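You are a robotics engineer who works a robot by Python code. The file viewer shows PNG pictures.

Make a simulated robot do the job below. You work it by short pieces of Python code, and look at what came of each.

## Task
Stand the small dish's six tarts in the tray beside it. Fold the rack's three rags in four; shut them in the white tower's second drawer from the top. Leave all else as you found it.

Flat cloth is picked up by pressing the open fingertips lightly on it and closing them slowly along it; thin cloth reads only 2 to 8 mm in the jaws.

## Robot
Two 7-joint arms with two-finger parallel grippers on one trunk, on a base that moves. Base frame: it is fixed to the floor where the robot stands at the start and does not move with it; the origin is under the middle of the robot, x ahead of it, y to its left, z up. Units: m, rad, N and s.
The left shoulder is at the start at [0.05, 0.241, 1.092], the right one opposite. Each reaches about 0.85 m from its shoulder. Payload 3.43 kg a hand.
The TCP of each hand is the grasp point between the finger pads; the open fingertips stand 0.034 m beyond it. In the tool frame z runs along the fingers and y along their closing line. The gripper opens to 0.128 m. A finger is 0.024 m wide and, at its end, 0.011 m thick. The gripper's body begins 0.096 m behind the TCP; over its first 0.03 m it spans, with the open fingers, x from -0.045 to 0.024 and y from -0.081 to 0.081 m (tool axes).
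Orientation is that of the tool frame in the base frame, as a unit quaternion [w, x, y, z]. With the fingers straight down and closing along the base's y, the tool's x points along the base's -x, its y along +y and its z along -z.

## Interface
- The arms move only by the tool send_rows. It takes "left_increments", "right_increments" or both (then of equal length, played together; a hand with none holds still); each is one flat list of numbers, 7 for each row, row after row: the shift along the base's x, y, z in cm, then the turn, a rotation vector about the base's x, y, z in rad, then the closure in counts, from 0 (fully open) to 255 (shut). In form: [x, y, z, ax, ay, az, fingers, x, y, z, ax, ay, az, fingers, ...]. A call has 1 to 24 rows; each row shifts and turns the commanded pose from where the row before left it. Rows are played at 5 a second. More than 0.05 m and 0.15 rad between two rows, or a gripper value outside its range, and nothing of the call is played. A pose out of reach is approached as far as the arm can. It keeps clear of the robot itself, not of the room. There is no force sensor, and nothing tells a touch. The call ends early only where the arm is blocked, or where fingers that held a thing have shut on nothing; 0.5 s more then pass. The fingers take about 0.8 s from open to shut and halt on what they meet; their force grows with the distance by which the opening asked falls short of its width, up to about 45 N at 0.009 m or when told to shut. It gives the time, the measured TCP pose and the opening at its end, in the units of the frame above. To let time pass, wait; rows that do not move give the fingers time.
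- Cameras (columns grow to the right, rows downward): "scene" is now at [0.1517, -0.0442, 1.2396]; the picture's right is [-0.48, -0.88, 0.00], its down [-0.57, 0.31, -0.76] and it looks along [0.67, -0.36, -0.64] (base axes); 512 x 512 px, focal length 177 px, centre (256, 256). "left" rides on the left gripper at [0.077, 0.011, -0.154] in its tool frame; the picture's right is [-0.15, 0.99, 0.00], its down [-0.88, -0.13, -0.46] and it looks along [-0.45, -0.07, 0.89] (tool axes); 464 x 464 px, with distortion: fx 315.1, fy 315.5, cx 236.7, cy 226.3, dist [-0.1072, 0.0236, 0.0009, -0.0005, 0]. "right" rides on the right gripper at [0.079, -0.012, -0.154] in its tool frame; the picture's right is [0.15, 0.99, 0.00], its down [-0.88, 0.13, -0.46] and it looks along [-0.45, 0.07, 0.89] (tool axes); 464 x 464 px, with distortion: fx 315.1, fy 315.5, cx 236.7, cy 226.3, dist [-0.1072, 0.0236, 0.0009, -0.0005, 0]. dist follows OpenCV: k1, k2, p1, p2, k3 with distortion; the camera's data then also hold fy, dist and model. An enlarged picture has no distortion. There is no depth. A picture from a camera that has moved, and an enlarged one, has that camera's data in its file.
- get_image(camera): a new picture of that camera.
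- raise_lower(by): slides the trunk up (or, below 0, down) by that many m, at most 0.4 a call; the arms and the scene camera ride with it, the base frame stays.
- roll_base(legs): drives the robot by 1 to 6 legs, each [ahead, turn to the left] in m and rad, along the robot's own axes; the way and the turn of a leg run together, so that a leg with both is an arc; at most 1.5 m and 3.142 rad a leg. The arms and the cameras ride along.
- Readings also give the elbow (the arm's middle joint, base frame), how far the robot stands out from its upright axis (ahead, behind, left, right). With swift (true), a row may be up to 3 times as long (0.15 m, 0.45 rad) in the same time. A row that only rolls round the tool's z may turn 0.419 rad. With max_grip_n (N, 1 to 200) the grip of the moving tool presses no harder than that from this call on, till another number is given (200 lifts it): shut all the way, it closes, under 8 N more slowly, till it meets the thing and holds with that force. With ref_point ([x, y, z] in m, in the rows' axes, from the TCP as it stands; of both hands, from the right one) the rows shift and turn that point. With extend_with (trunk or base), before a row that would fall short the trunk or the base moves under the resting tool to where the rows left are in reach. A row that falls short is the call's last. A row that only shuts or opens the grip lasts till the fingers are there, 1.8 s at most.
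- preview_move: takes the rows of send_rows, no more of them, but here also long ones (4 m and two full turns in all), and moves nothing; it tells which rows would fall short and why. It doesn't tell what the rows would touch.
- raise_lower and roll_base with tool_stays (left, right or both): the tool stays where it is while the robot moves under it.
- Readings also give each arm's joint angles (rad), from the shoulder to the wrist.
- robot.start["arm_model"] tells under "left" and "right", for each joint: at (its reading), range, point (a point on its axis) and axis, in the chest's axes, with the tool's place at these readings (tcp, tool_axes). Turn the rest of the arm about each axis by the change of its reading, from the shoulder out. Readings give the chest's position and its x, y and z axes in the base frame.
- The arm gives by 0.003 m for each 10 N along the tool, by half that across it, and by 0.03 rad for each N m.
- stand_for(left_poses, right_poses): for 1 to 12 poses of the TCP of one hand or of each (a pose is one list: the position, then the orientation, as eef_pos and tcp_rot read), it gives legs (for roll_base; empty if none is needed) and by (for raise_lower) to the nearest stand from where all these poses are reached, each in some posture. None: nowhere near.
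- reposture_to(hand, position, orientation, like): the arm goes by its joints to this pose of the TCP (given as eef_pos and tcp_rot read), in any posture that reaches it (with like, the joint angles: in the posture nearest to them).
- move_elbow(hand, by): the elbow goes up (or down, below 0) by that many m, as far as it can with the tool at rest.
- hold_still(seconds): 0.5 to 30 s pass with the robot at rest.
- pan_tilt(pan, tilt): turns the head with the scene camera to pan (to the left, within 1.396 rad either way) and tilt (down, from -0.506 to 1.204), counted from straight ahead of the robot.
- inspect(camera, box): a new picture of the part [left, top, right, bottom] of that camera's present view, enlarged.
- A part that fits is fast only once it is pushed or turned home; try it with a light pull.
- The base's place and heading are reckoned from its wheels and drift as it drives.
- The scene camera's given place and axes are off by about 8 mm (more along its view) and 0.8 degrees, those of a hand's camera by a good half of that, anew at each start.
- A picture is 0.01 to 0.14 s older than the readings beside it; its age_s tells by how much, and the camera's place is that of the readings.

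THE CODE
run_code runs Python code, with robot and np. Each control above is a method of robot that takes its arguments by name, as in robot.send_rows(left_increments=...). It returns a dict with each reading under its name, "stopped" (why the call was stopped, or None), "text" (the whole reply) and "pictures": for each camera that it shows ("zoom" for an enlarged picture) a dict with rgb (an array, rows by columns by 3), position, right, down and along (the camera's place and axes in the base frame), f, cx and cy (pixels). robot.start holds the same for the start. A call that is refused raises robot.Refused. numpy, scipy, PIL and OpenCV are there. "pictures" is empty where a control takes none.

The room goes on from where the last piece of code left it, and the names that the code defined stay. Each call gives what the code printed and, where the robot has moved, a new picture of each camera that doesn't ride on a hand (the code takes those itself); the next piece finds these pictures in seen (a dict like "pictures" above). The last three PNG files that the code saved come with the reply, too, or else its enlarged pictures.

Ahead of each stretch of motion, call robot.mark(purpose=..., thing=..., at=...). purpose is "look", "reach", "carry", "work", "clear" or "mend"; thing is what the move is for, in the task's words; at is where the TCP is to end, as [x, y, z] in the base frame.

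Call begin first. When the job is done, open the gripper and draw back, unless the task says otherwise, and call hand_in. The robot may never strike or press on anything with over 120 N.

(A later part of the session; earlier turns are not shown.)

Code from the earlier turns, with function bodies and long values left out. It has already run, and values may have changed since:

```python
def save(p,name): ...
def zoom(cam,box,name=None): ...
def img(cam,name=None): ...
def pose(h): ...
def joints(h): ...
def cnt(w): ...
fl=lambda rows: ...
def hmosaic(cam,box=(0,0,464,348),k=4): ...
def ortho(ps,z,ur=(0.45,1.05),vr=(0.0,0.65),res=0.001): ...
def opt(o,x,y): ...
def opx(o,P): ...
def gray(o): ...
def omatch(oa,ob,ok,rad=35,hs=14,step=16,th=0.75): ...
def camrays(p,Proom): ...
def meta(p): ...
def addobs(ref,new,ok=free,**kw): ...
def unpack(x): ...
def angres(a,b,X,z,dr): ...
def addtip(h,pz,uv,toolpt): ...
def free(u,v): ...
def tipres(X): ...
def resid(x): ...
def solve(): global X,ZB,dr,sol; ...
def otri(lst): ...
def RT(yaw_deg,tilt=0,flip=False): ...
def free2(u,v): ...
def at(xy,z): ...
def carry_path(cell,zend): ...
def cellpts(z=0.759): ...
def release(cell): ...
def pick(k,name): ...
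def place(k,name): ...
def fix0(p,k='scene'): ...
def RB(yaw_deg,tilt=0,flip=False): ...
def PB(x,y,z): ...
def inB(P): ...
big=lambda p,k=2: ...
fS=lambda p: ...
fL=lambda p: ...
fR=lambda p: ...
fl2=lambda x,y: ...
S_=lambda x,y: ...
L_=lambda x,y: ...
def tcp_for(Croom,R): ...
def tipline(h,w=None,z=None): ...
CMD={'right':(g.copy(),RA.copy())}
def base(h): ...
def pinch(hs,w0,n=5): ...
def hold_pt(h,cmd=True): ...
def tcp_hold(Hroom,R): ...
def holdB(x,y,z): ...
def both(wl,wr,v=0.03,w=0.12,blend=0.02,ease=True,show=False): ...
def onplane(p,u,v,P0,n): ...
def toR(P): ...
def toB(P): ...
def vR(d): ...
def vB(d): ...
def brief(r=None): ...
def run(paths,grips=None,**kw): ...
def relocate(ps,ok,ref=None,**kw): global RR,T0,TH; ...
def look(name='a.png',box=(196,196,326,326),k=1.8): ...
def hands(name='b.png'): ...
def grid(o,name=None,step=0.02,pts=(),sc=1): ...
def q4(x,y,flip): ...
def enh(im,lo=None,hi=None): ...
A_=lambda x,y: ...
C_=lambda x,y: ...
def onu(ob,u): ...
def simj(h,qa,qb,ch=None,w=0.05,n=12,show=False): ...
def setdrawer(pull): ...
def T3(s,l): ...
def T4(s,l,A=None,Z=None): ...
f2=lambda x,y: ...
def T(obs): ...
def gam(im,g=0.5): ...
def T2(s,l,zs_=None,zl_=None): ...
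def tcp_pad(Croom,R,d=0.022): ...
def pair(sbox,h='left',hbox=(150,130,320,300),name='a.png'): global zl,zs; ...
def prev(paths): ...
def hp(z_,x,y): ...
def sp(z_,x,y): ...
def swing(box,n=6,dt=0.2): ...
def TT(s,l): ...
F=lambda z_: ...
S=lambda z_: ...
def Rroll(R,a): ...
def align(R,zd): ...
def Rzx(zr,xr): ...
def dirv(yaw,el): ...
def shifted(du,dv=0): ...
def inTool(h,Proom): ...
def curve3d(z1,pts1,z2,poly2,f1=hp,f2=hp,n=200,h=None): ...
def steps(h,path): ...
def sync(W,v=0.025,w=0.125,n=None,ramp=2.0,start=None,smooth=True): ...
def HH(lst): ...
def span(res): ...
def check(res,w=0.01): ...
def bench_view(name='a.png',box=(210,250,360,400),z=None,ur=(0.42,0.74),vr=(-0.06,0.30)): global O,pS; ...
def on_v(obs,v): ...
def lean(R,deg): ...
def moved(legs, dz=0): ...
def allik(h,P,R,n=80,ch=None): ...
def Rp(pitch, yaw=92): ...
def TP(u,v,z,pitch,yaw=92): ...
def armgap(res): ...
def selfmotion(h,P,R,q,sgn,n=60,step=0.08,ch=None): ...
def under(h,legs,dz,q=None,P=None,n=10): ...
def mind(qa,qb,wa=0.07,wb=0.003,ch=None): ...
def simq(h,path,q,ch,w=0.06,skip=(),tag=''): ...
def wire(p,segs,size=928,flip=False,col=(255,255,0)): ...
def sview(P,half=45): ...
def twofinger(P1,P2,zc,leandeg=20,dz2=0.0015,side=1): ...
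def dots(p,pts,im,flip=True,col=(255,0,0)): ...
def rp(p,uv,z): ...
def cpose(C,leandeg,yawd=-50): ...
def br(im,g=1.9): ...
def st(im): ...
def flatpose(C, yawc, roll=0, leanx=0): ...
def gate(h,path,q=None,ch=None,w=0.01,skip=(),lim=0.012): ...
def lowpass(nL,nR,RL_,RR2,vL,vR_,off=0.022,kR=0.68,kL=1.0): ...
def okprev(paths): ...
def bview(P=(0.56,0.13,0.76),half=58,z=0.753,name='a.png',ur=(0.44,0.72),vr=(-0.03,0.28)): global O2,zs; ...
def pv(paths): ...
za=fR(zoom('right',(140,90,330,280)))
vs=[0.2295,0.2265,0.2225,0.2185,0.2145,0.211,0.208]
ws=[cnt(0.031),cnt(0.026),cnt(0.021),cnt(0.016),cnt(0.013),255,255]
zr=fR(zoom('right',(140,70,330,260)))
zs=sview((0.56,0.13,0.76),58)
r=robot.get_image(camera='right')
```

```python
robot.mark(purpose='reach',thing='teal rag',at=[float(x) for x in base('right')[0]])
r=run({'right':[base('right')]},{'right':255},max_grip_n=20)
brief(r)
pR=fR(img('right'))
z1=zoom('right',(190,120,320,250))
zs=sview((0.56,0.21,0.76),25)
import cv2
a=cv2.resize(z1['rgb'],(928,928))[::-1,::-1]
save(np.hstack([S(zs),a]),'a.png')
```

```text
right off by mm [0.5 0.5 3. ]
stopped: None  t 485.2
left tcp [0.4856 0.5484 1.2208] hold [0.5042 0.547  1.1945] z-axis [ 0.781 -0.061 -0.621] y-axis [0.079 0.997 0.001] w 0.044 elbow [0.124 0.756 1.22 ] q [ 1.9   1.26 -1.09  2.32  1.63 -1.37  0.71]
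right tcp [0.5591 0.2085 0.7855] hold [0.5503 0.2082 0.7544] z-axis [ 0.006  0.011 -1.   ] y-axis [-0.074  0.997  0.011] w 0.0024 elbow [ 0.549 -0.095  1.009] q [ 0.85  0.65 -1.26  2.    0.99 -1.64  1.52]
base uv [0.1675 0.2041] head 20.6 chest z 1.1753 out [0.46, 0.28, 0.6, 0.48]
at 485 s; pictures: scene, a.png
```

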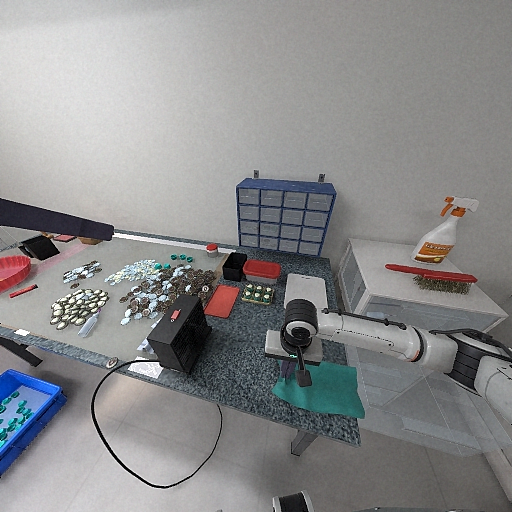

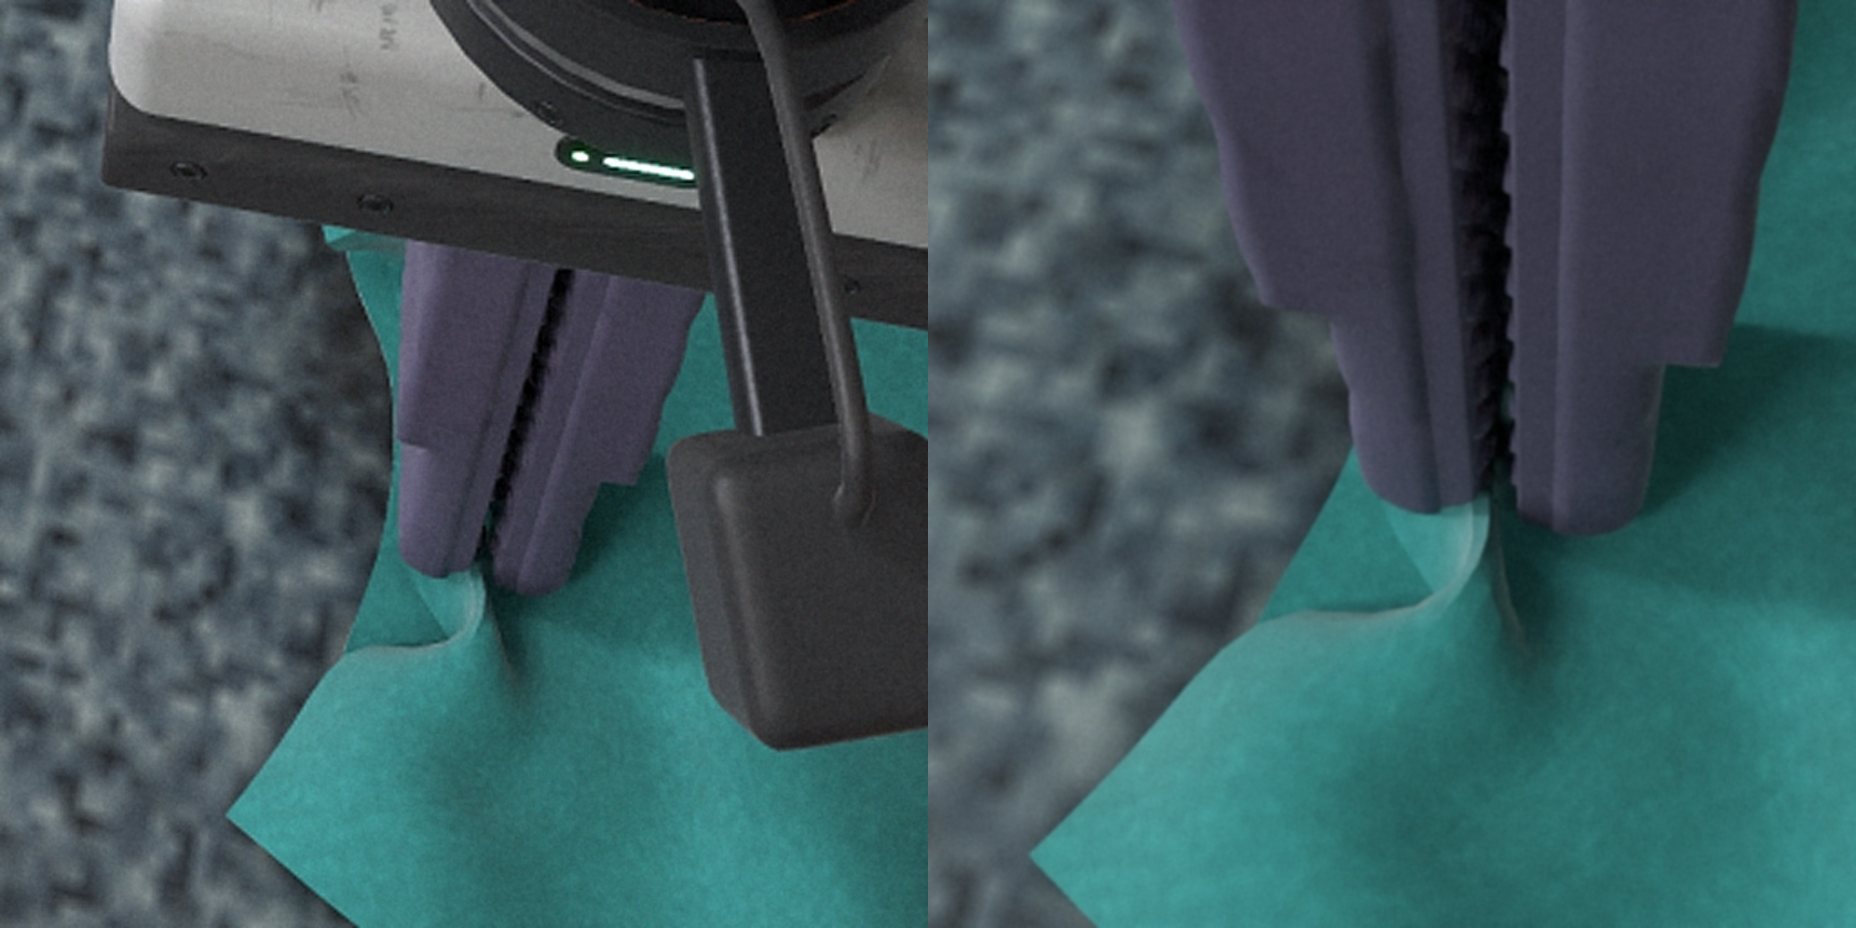

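```python
import linecache
za=sview((0.56,0.02,0.752),22);zb=sview((0.55,0.20,0.752),22)
save(np.hstack([br(S(za),1.3),br(S(zb),1.3)]),'a.png')
zr=fR(zoom('right',(130,60,350,280)));O1=ortho([zr],0.751,ur=(0.48,0.64),vr=(0.12,0.28),res=0.16/928)
zs=sview((0.56,0.13,0.76),58);O2=ortho([zs],0.751,ur=(0.48,0.64),vr=(0.12,0.28),res=0.16/928)
save(br(np.hstack([grid(O2),grid(O1)]),1.3),'b.png')
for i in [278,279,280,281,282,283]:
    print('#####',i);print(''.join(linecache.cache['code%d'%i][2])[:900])
```

```text
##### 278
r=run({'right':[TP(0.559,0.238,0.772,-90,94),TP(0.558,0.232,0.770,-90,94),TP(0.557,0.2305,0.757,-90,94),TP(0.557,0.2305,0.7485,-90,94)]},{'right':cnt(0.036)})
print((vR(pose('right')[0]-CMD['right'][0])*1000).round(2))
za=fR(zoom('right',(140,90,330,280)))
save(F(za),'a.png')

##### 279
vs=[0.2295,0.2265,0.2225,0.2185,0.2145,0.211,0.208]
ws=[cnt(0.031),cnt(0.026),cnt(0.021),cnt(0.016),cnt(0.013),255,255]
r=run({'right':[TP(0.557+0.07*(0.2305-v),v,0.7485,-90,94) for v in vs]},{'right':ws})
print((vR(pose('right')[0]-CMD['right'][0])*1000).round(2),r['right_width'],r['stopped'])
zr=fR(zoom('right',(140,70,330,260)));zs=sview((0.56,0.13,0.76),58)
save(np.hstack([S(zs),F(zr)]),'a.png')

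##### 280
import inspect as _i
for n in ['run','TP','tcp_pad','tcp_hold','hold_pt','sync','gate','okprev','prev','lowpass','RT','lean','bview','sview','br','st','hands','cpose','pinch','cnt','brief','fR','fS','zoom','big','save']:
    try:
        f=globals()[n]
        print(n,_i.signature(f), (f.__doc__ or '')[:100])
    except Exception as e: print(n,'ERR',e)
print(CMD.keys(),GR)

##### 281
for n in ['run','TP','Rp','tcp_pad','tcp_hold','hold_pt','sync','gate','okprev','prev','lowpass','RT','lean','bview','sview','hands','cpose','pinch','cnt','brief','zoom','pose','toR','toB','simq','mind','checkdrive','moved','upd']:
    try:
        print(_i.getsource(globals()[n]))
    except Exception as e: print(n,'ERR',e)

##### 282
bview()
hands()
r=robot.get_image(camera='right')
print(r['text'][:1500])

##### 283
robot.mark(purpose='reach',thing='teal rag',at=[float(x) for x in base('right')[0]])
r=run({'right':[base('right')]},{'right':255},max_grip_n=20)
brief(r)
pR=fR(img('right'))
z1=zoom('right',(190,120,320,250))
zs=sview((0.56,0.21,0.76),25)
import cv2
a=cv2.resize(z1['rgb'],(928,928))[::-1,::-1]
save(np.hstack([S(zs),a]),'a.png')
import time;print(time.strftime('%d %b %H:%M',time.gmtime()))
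at 485 s; pictures: a.png, b.png
```

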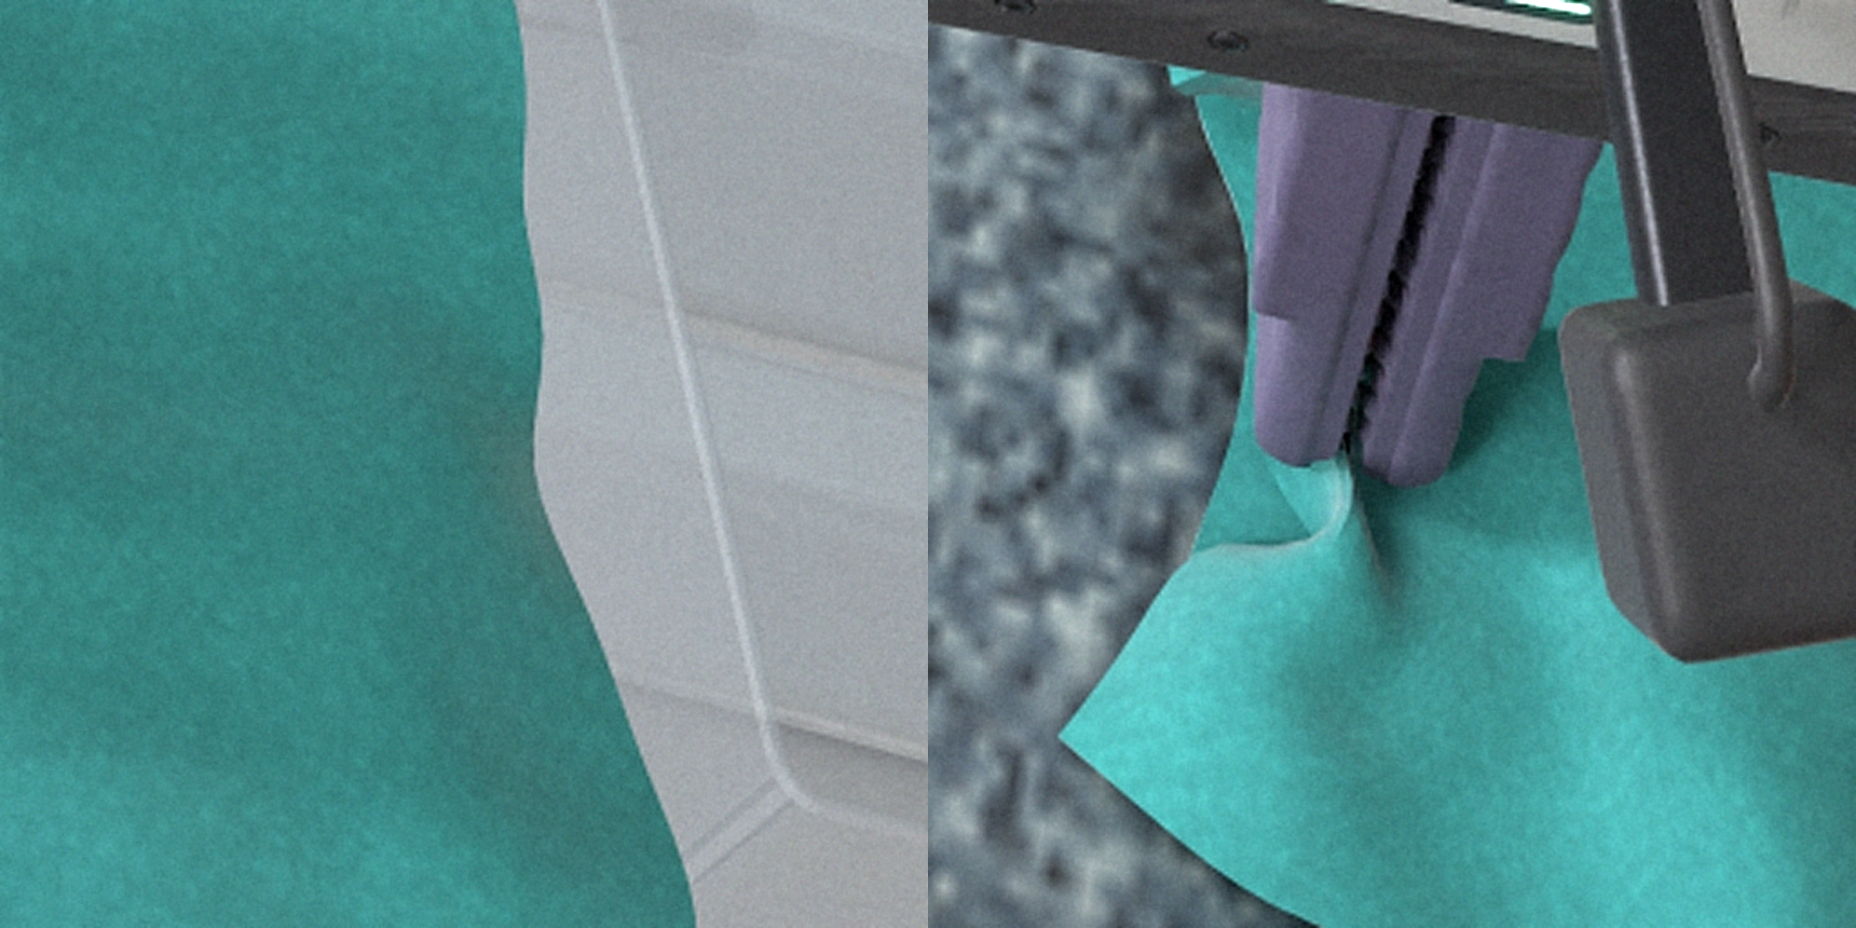

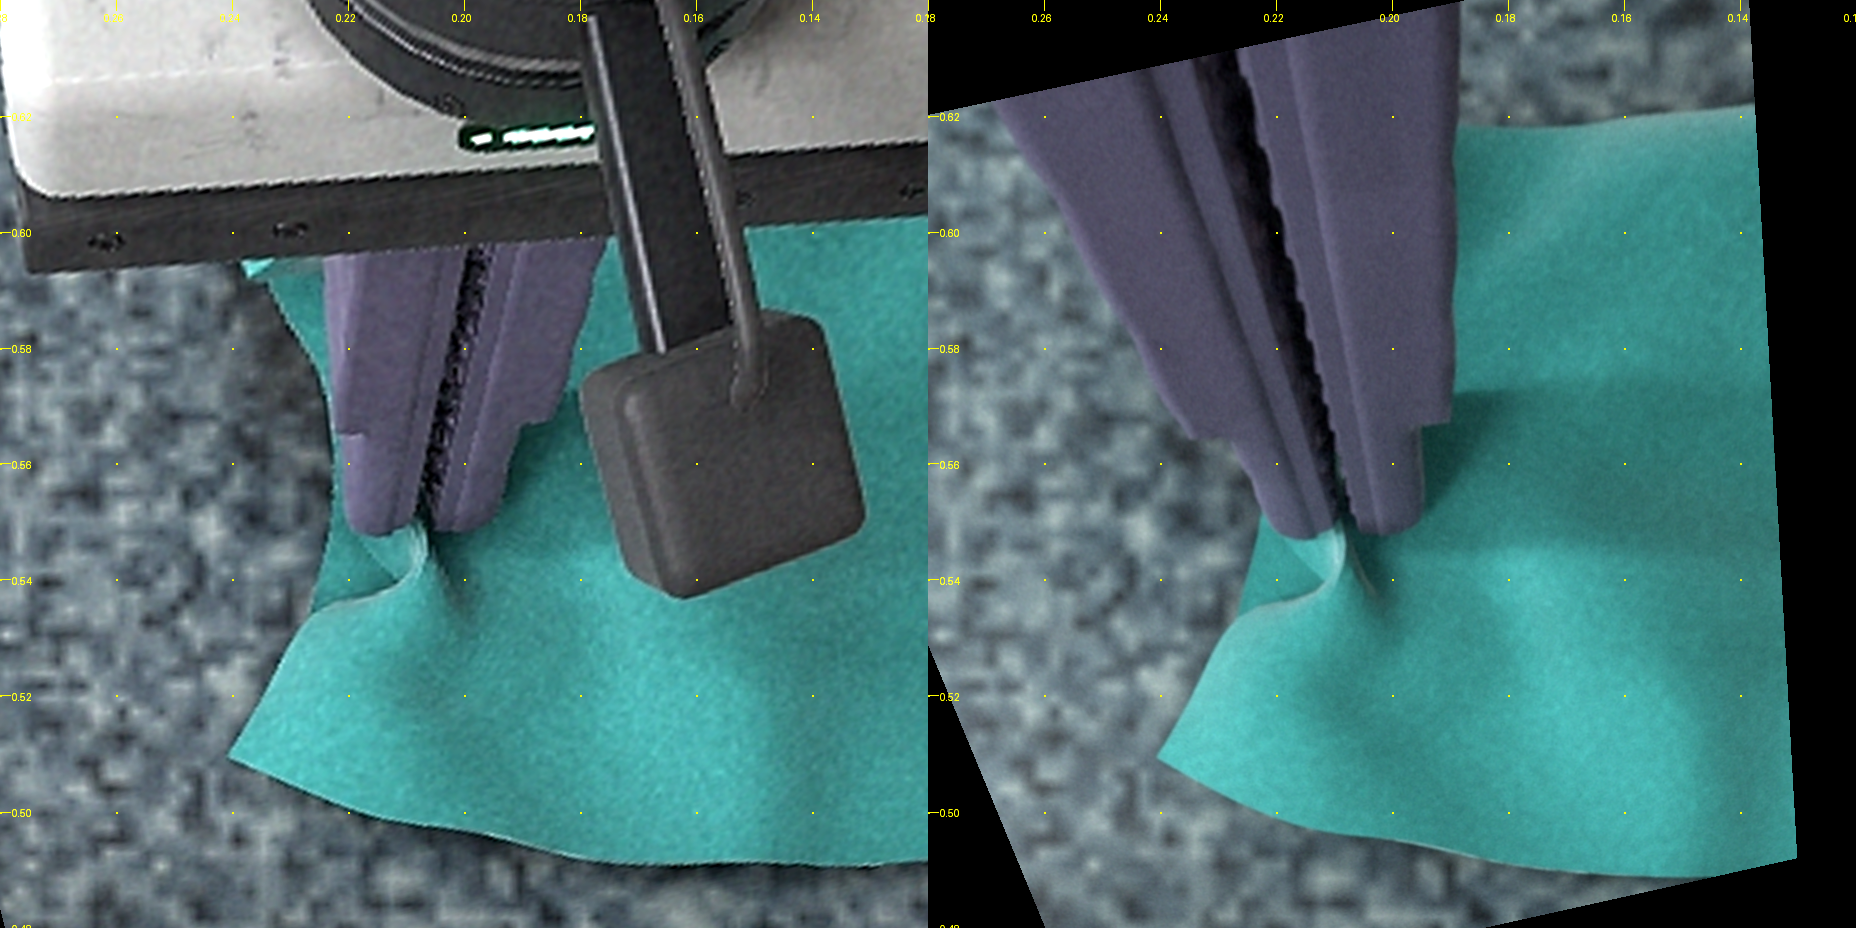

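```python
Wall=[TP(0.5586,0.204,0.768,-90,94),TP(0.559,0.193,0.793,-88,93.5),TP(0.559,0.165,0.820,-82,93),TP(0.559,0.125,0.832,-73,92),TP(0.559,0.08,0.817,-60,91),TP(0.559,0.052,0.79,-50,90.5),TP(0.559,0.042,0.768,-45,90)]
full=sync({'right':Wall},v=0.018,w=0.11)
gate('right',full['right'],w=0.003,skip=[('bench','finger')]);okprev(full)
rr=sync({'right':Wall[:2]},v=0.012,w=0.11)
robot.mark(purpose='work',thing='teal rag: second fold',at=[float(x) for x in Wall[-1][0]])
r=run(rr);print(r['right_width'],r['stopped'])
zs=sview((0.56,0.17,0.77),40);zr=fR(zoom('right',(130,60,350,280)))
save(br(np.hstack([S(zs),F(zr)]),1.3),'a.png')
```

```text
right err 0.0 q [ 0.47  1.64 -1.34  1.99  2.56 -0.48 -0.29] [('leg', 'r.finger', 0.043), ('post', 'r.fore', 0.084), ('post', 'r.upper', 0.084)]
every row is in reach
0.0024 None
at 487 s; pictures: scene, a.png
```

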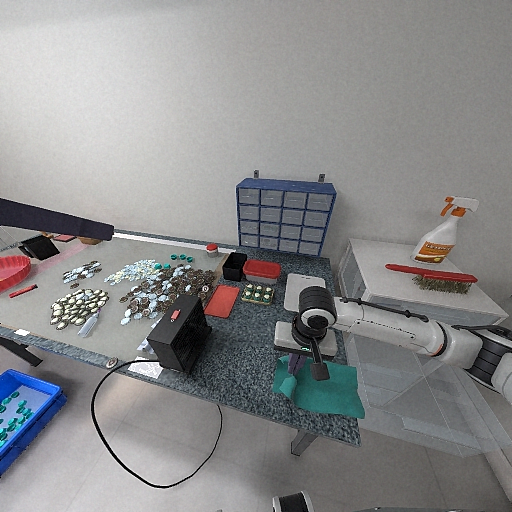

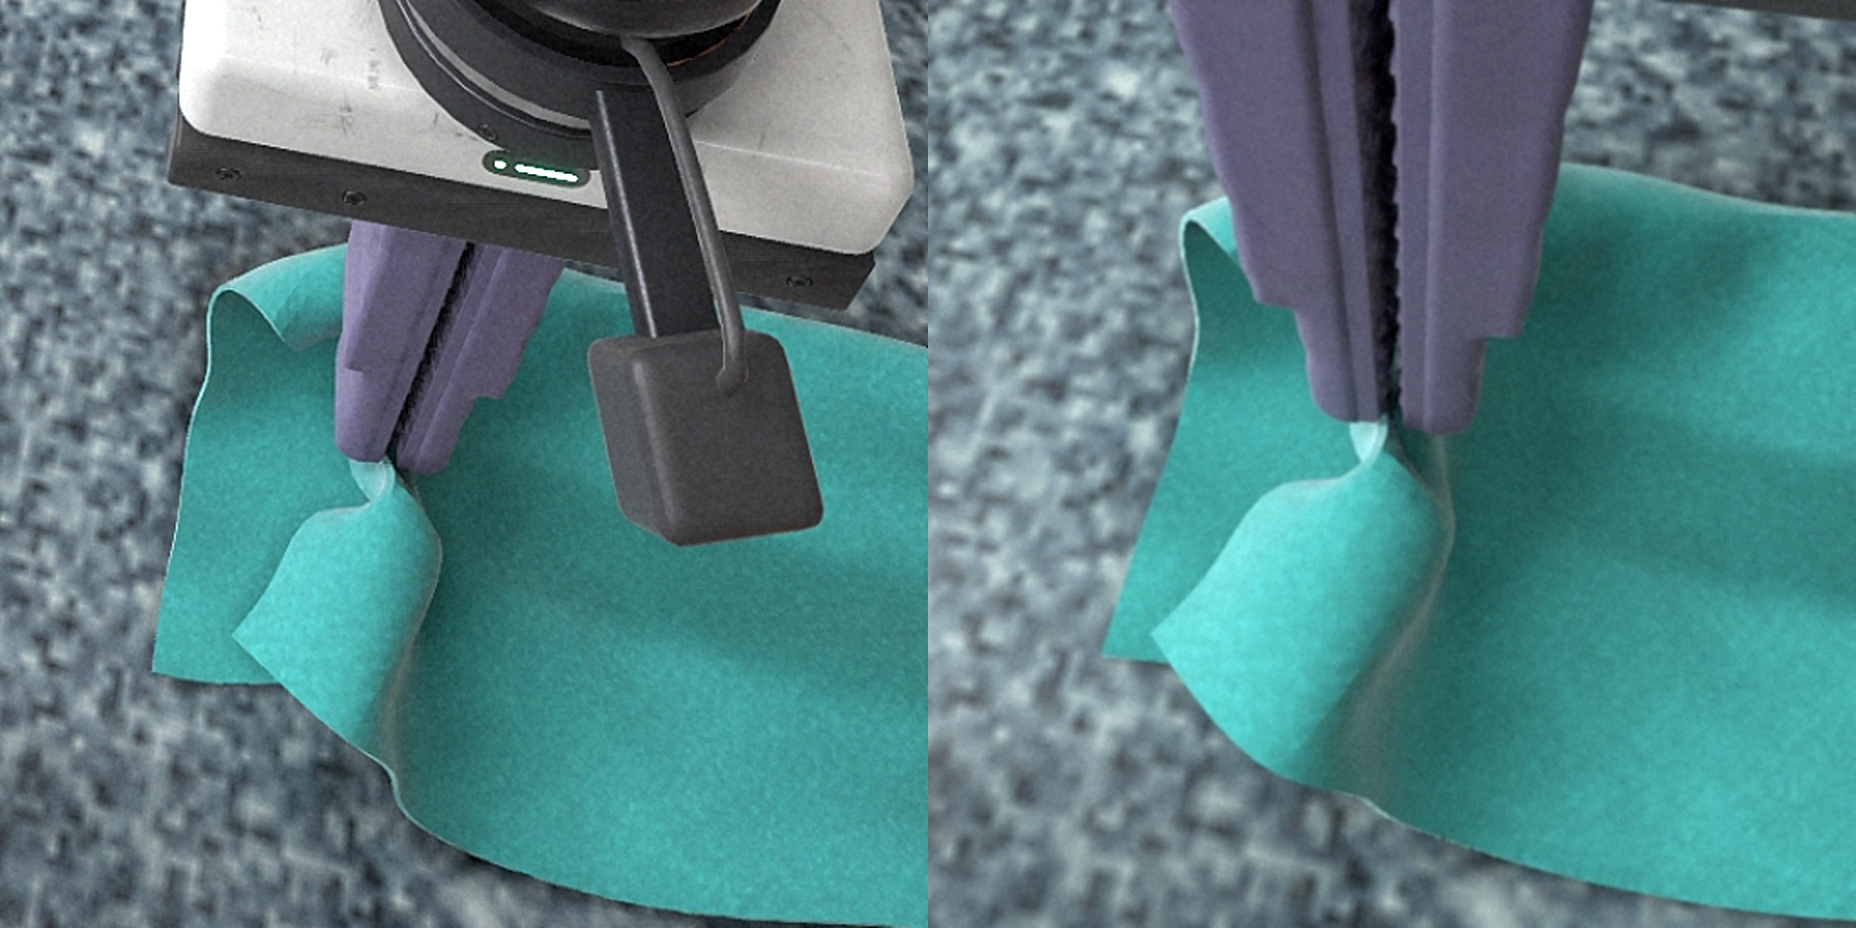

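```python
zr=fR(img('right'));O1=ortho([zr],0.7505,ur=(0.47,0.67),vr=(0.08,0.28),res=0.2/928)
zs=sview((0.56,0.13,0.76),58);O2=ortho([zs],0.7505,ur=(0.42,0.70),vr=(-0.02,0.26),res=0.28/928)
save(br(np.hstack([grid(O2),grid(O1)]),1.3),'b.png')
```

```text
at 487 s; pictures: b.png
```

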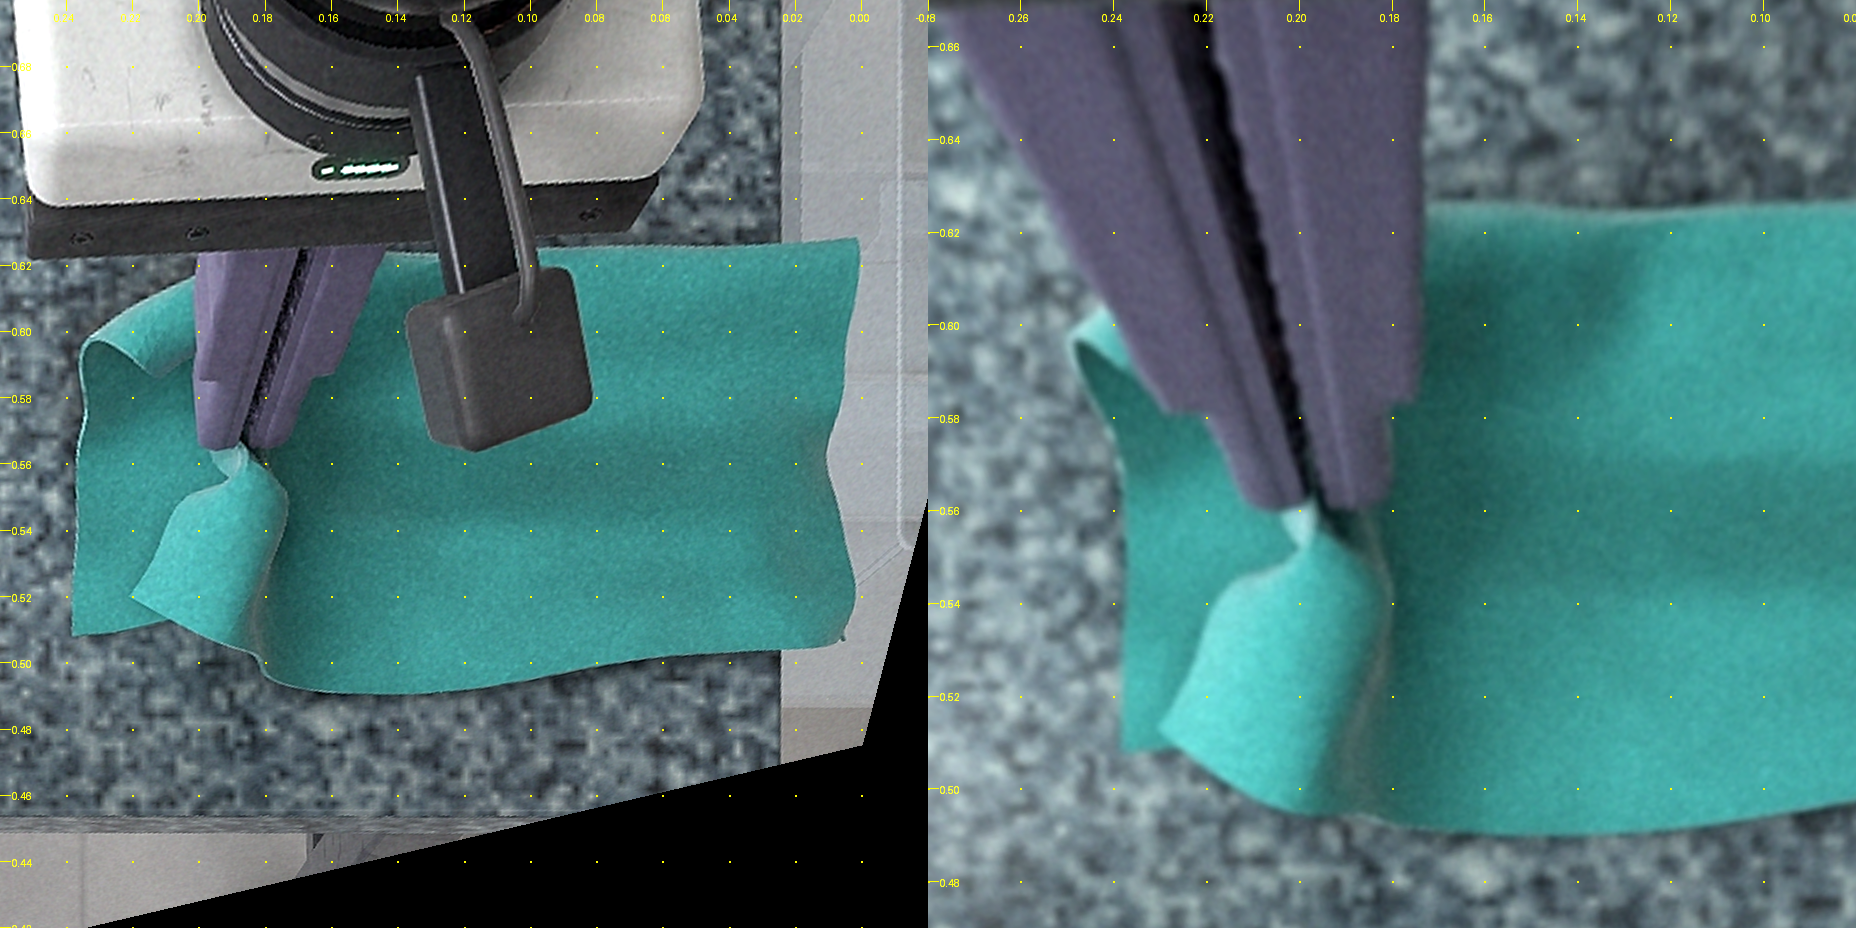

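```python
P=[TP(0.5586,0.196,0.78,-89,93),TP(0.5586,0.198,0.764,-90,92),TP(0.5586,0.199,0.7545,-90,91),TP(0.5586,0.1995,0.754,-90,91),TP(0.5586,0.205,0.754,-90.5,90.5),TP(0.5586,0.213,0.754,-91,90),TP(0.5586,0.2215,0.7535,-91.5,90)]
G=[255,255,255,cnt(0.014),cnt(0.03),cnt(0.046),cnt(0.046)]
robot.mark(purpose='mend',thing='teal rag: regrip both layers of the left end',at=[float(x) for x in P[-1][0]])
r=run({'right':P},{'right':G},max_grip_n=15);print(r['right_width'],r['stopped'])
zr=fR(zoom('right',(130,60,350,280)));O1=ortho([zr],0.7505,ur=(0.48,0.64),vr=(0.14,0.30),res=0.16/928)
zs=sview((0.56,0.19,0.76),35)
save(br(np.hstack([S(zs),grid(O1)]),1.3),'b.png')
```

```text
0.0462 None
at 493 s; pictures: scene, b.png
```

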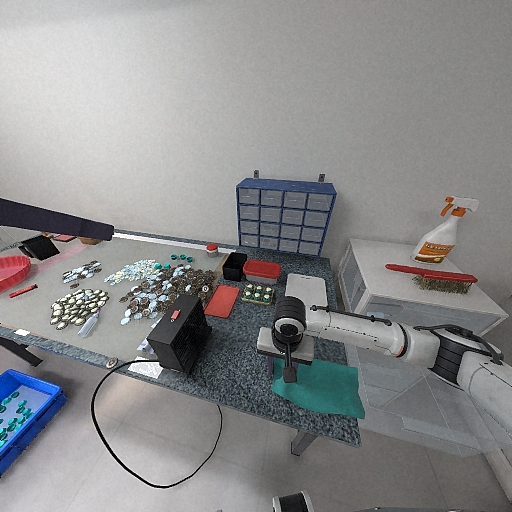

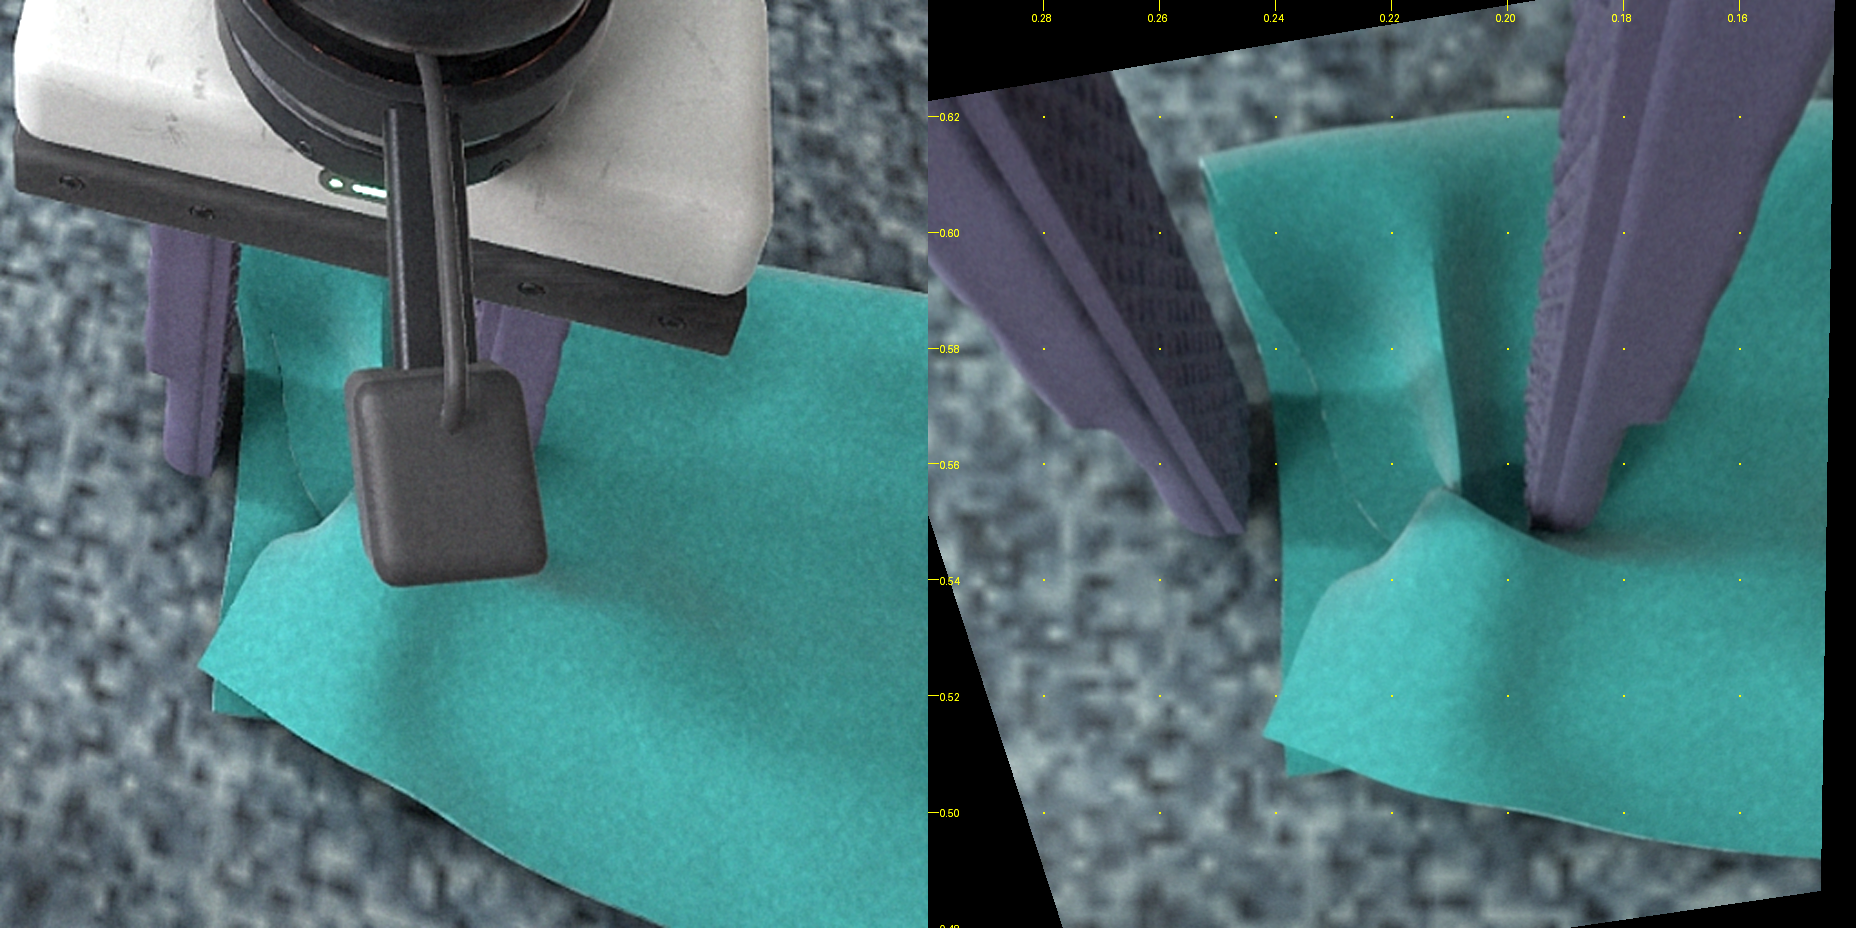

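```python
vs=[0.222,0.222,0.219,0.2155,0.212,0.2085,0.2055,0.202]
ps=[-91.8,-91.8,-92,-92.3,-92.7,-93.2,-93.8,-94]
ws=[cnt(0.046),cnt(0.040),cnt(0.033),cnt(0.026),cnt(0.019),cnt(0.013),255,255]
P=[TP(0.5586,v,0.7475,p,90) for v,p in zip(vs,ps)]
r=run({'right':P[:5]},{'right':ws[:5]});print(r['right_width'],r['stopped'],vR(pose('right')[1][:,2]).round(3))
zr=fR(zoom('right',(150,90,330,270)))
zs=sview((0.56,0.21,0.76),22)
save(br(np.hstack([S(zs),F(zr)]),1.3),'b.png')
```

```text
right off by mm [ 0.6 -0.6  2.7]
0.0168 None [ 0.002 -0.05  -0.999]
at 496 s; pictures: scene, b.png
```

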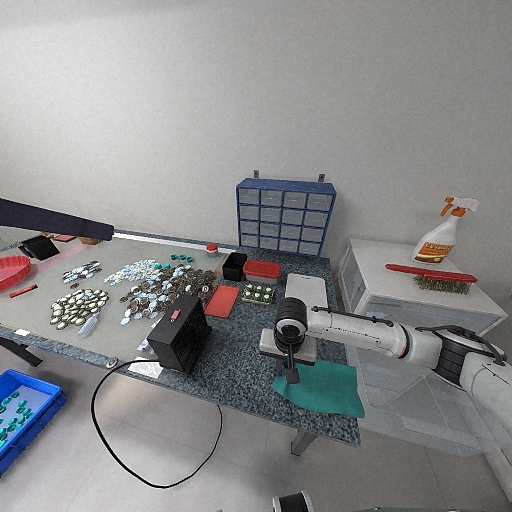

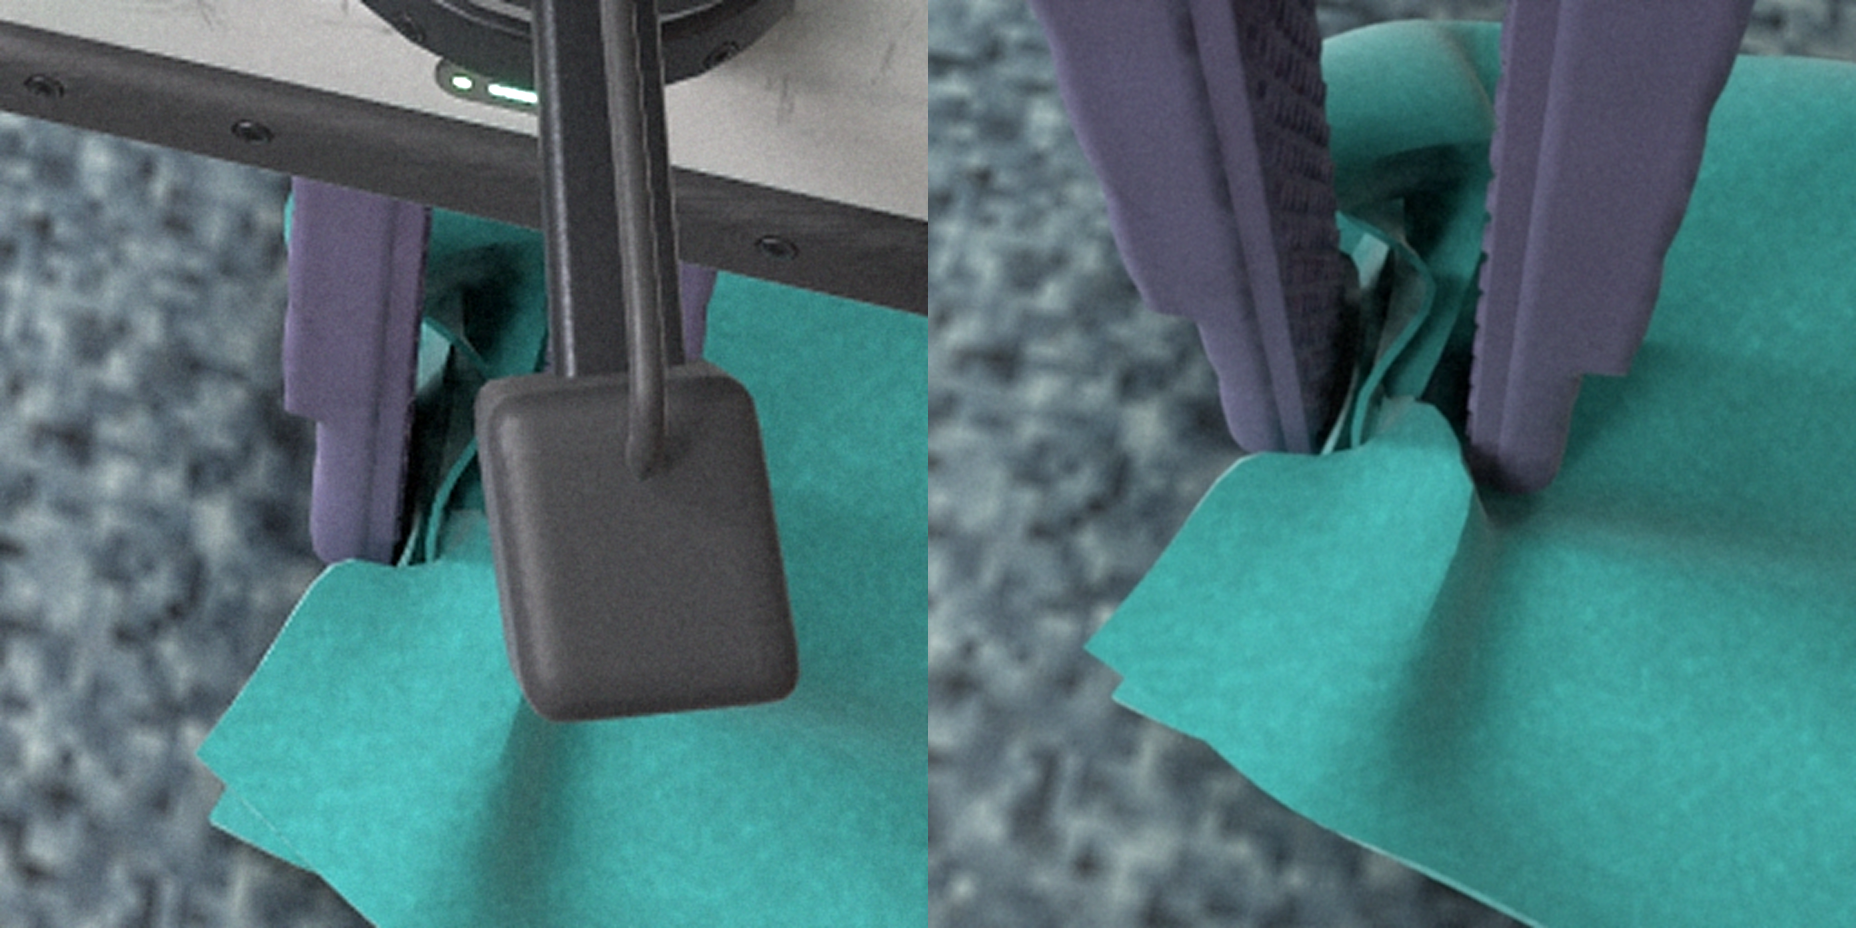

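```python
P2=[TP(0.5586,0.2095,0.7478,-93,90),TP(0.5586,0.207,0.748,-93,90),TP(0.5586,0.2045,0.7485,-93,90),TP(0.5586,0.2045,0.7485,-93,90)]
r=run({'right':P2},{'right':[cnt(0.013),255,255,255]},max_grip_n=15);print(r['right_width'],r['stopped'])
if r['right_width']>0.006:
    r=run({'right':[base('right')]},{'right':255});print(r['right_width'])
za=fR(zoom('right',(150,90,330,270)))
Wall=[TP(0.5586,0.2015,0.768,-91,90),TP(0.559,0.190,0.792,-88,90),TP(0.559,0.163,0.818,-82,90),TP(0.559,0.125,0.828,-73,90),TP(0.559,0.08,0.815,-60,90),TP(0.559,0.052,0.79,-50,90),TP(0.559,0.042,0.768,-45,90)]
robot.mark(purpose='work',thing='teal rag: second fold',at=[float(x) for x in Wall[-1][0]])
if 0.002<r['right_width']<0.008:
    r=run(sync({'right':Wall[:2]},v=0.012,w=0.11));print(r['right_width'],r['stopped'])
zs=sview((0.56,0.17,0.77),40);zr=fR(zoom('right',(130,60,350,280)))
save(br(np.hstack([S(zs),F(zr)]),1.3),'a.png');save(F(za),'b.png')
```

```text
right off by mm [0.7 1.1 2. ]
0.0043 None
0.0041 None
at 498 s; pictures: scene, a.png, b.png
```

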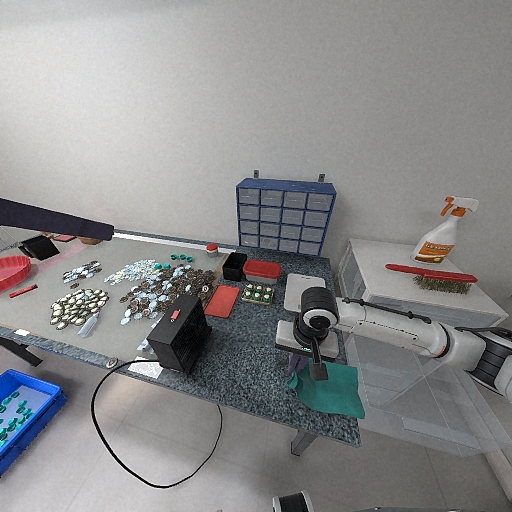

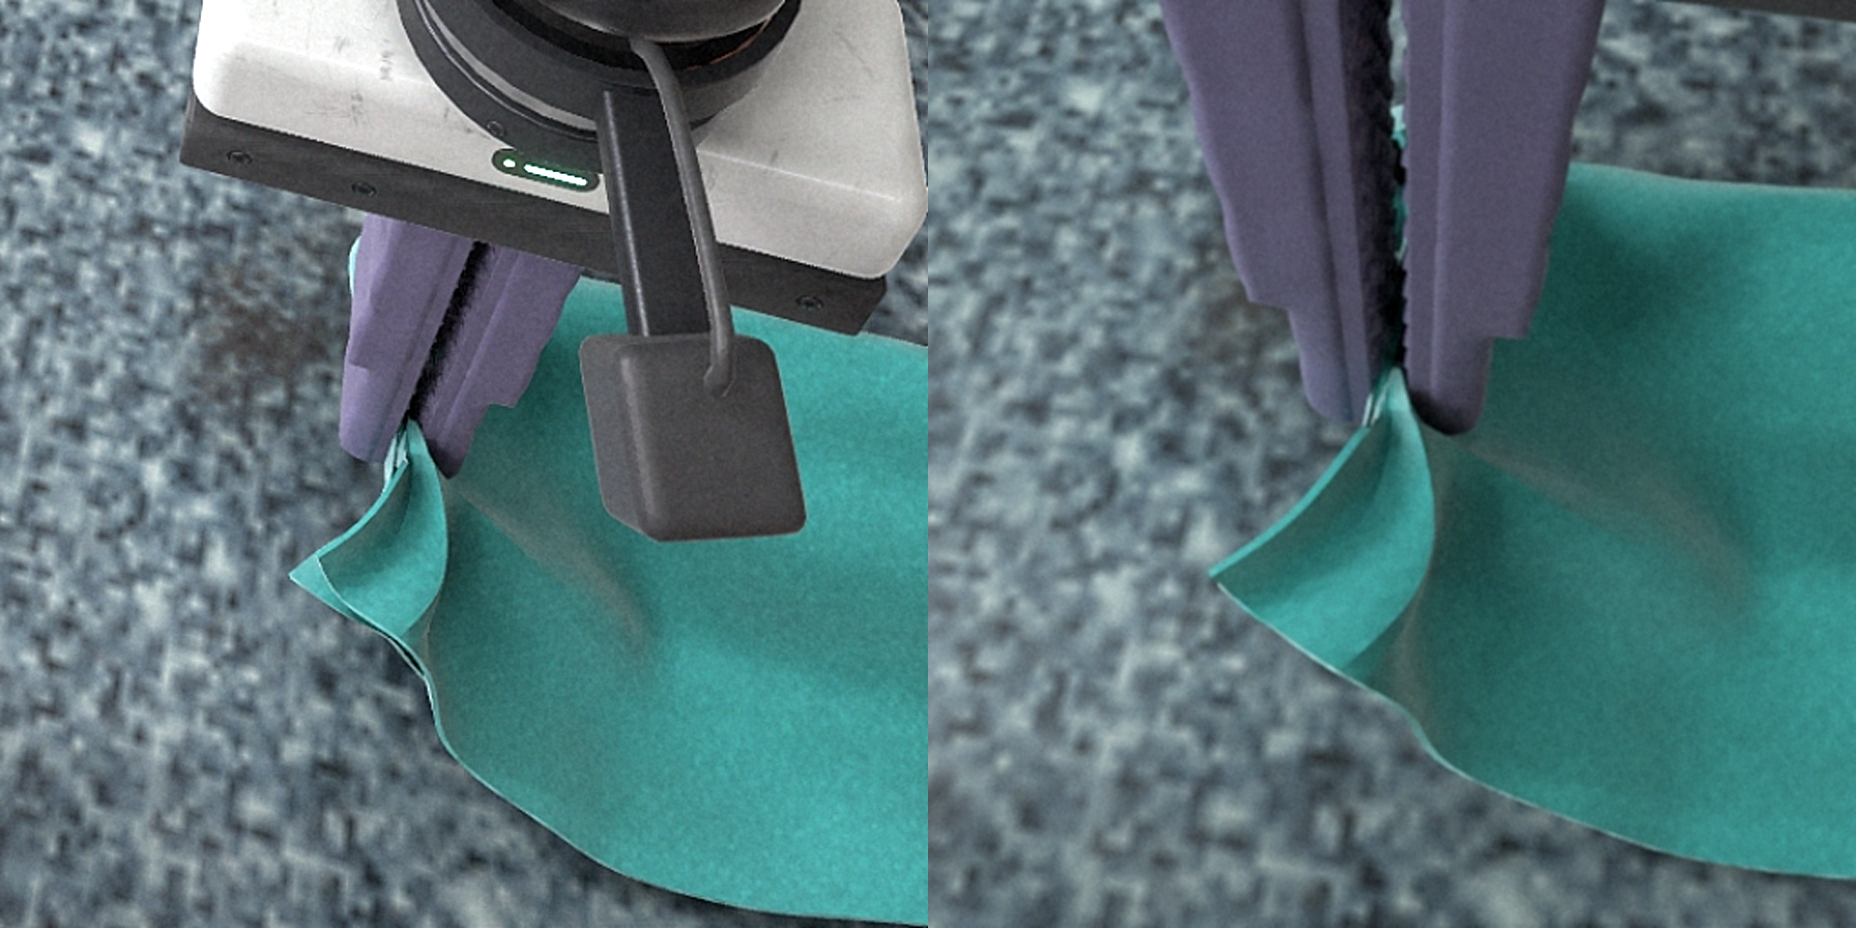

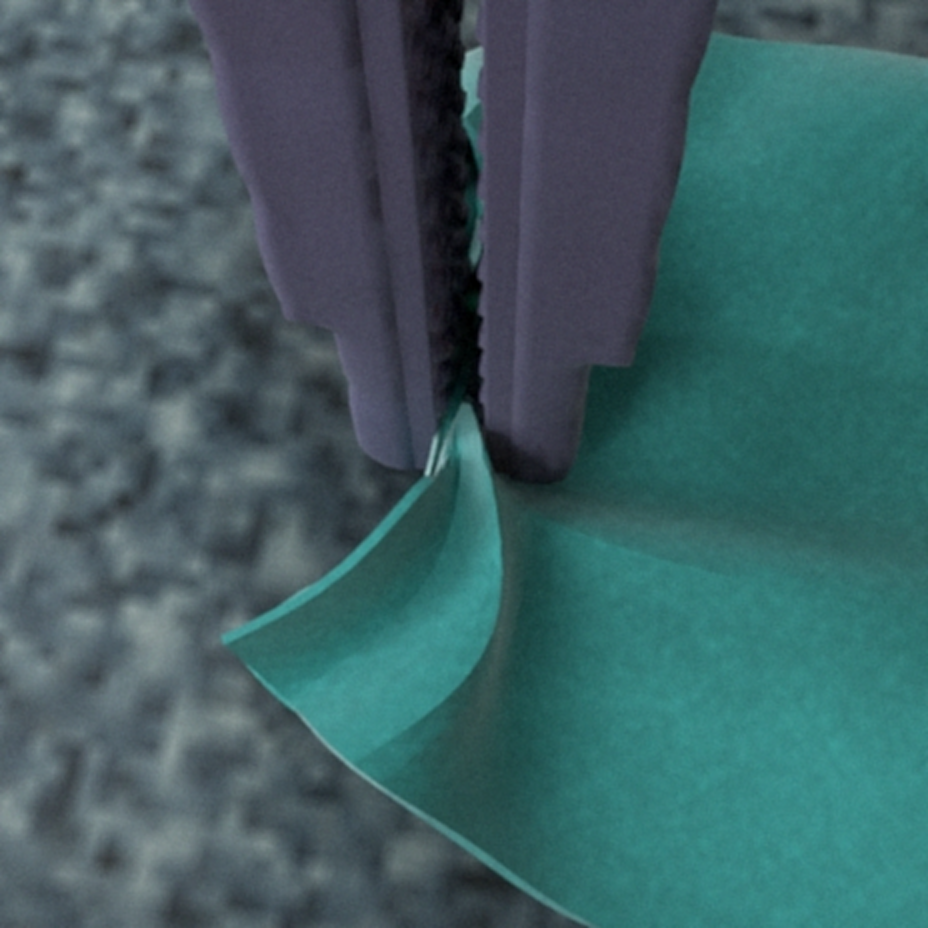

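```python
Wall=[TP(0.559,0.163,0.818,-82,90),TP(0.559,0.125,0.828,-73,90),TP(0.559,0.085,0.815,-61,90)]
rr=sync({'right':Wall},v=0.016,w=0.1);gate('right',rr['right'],w=0.004,skip=[('bench','finger')]);okprev(rr)
r=run(rr);print(r['right_width'],r['stopped'],joints('right').round(2))
bview();zr=fR(img('right'));save(big(zr)[::-1,::-1],'b.png')
```

```text
right err 0.0 q [ 0.5   1.59 -1.01  2.29  1.53 -0.74  0.96] [('leg', 'r.finger', 0.089), ('post', 'r.fore', 0.095), ('post', 'r.upper', 0.095)]
every row is in reach
right off by mm [ 0.1 -1.2 -0.3]
0.0041 None [ 0.5   1.59 -1.01  2.29  1.54 -0.74  0.95]
at 501 s; pictures: scene, a.png, b.png
```

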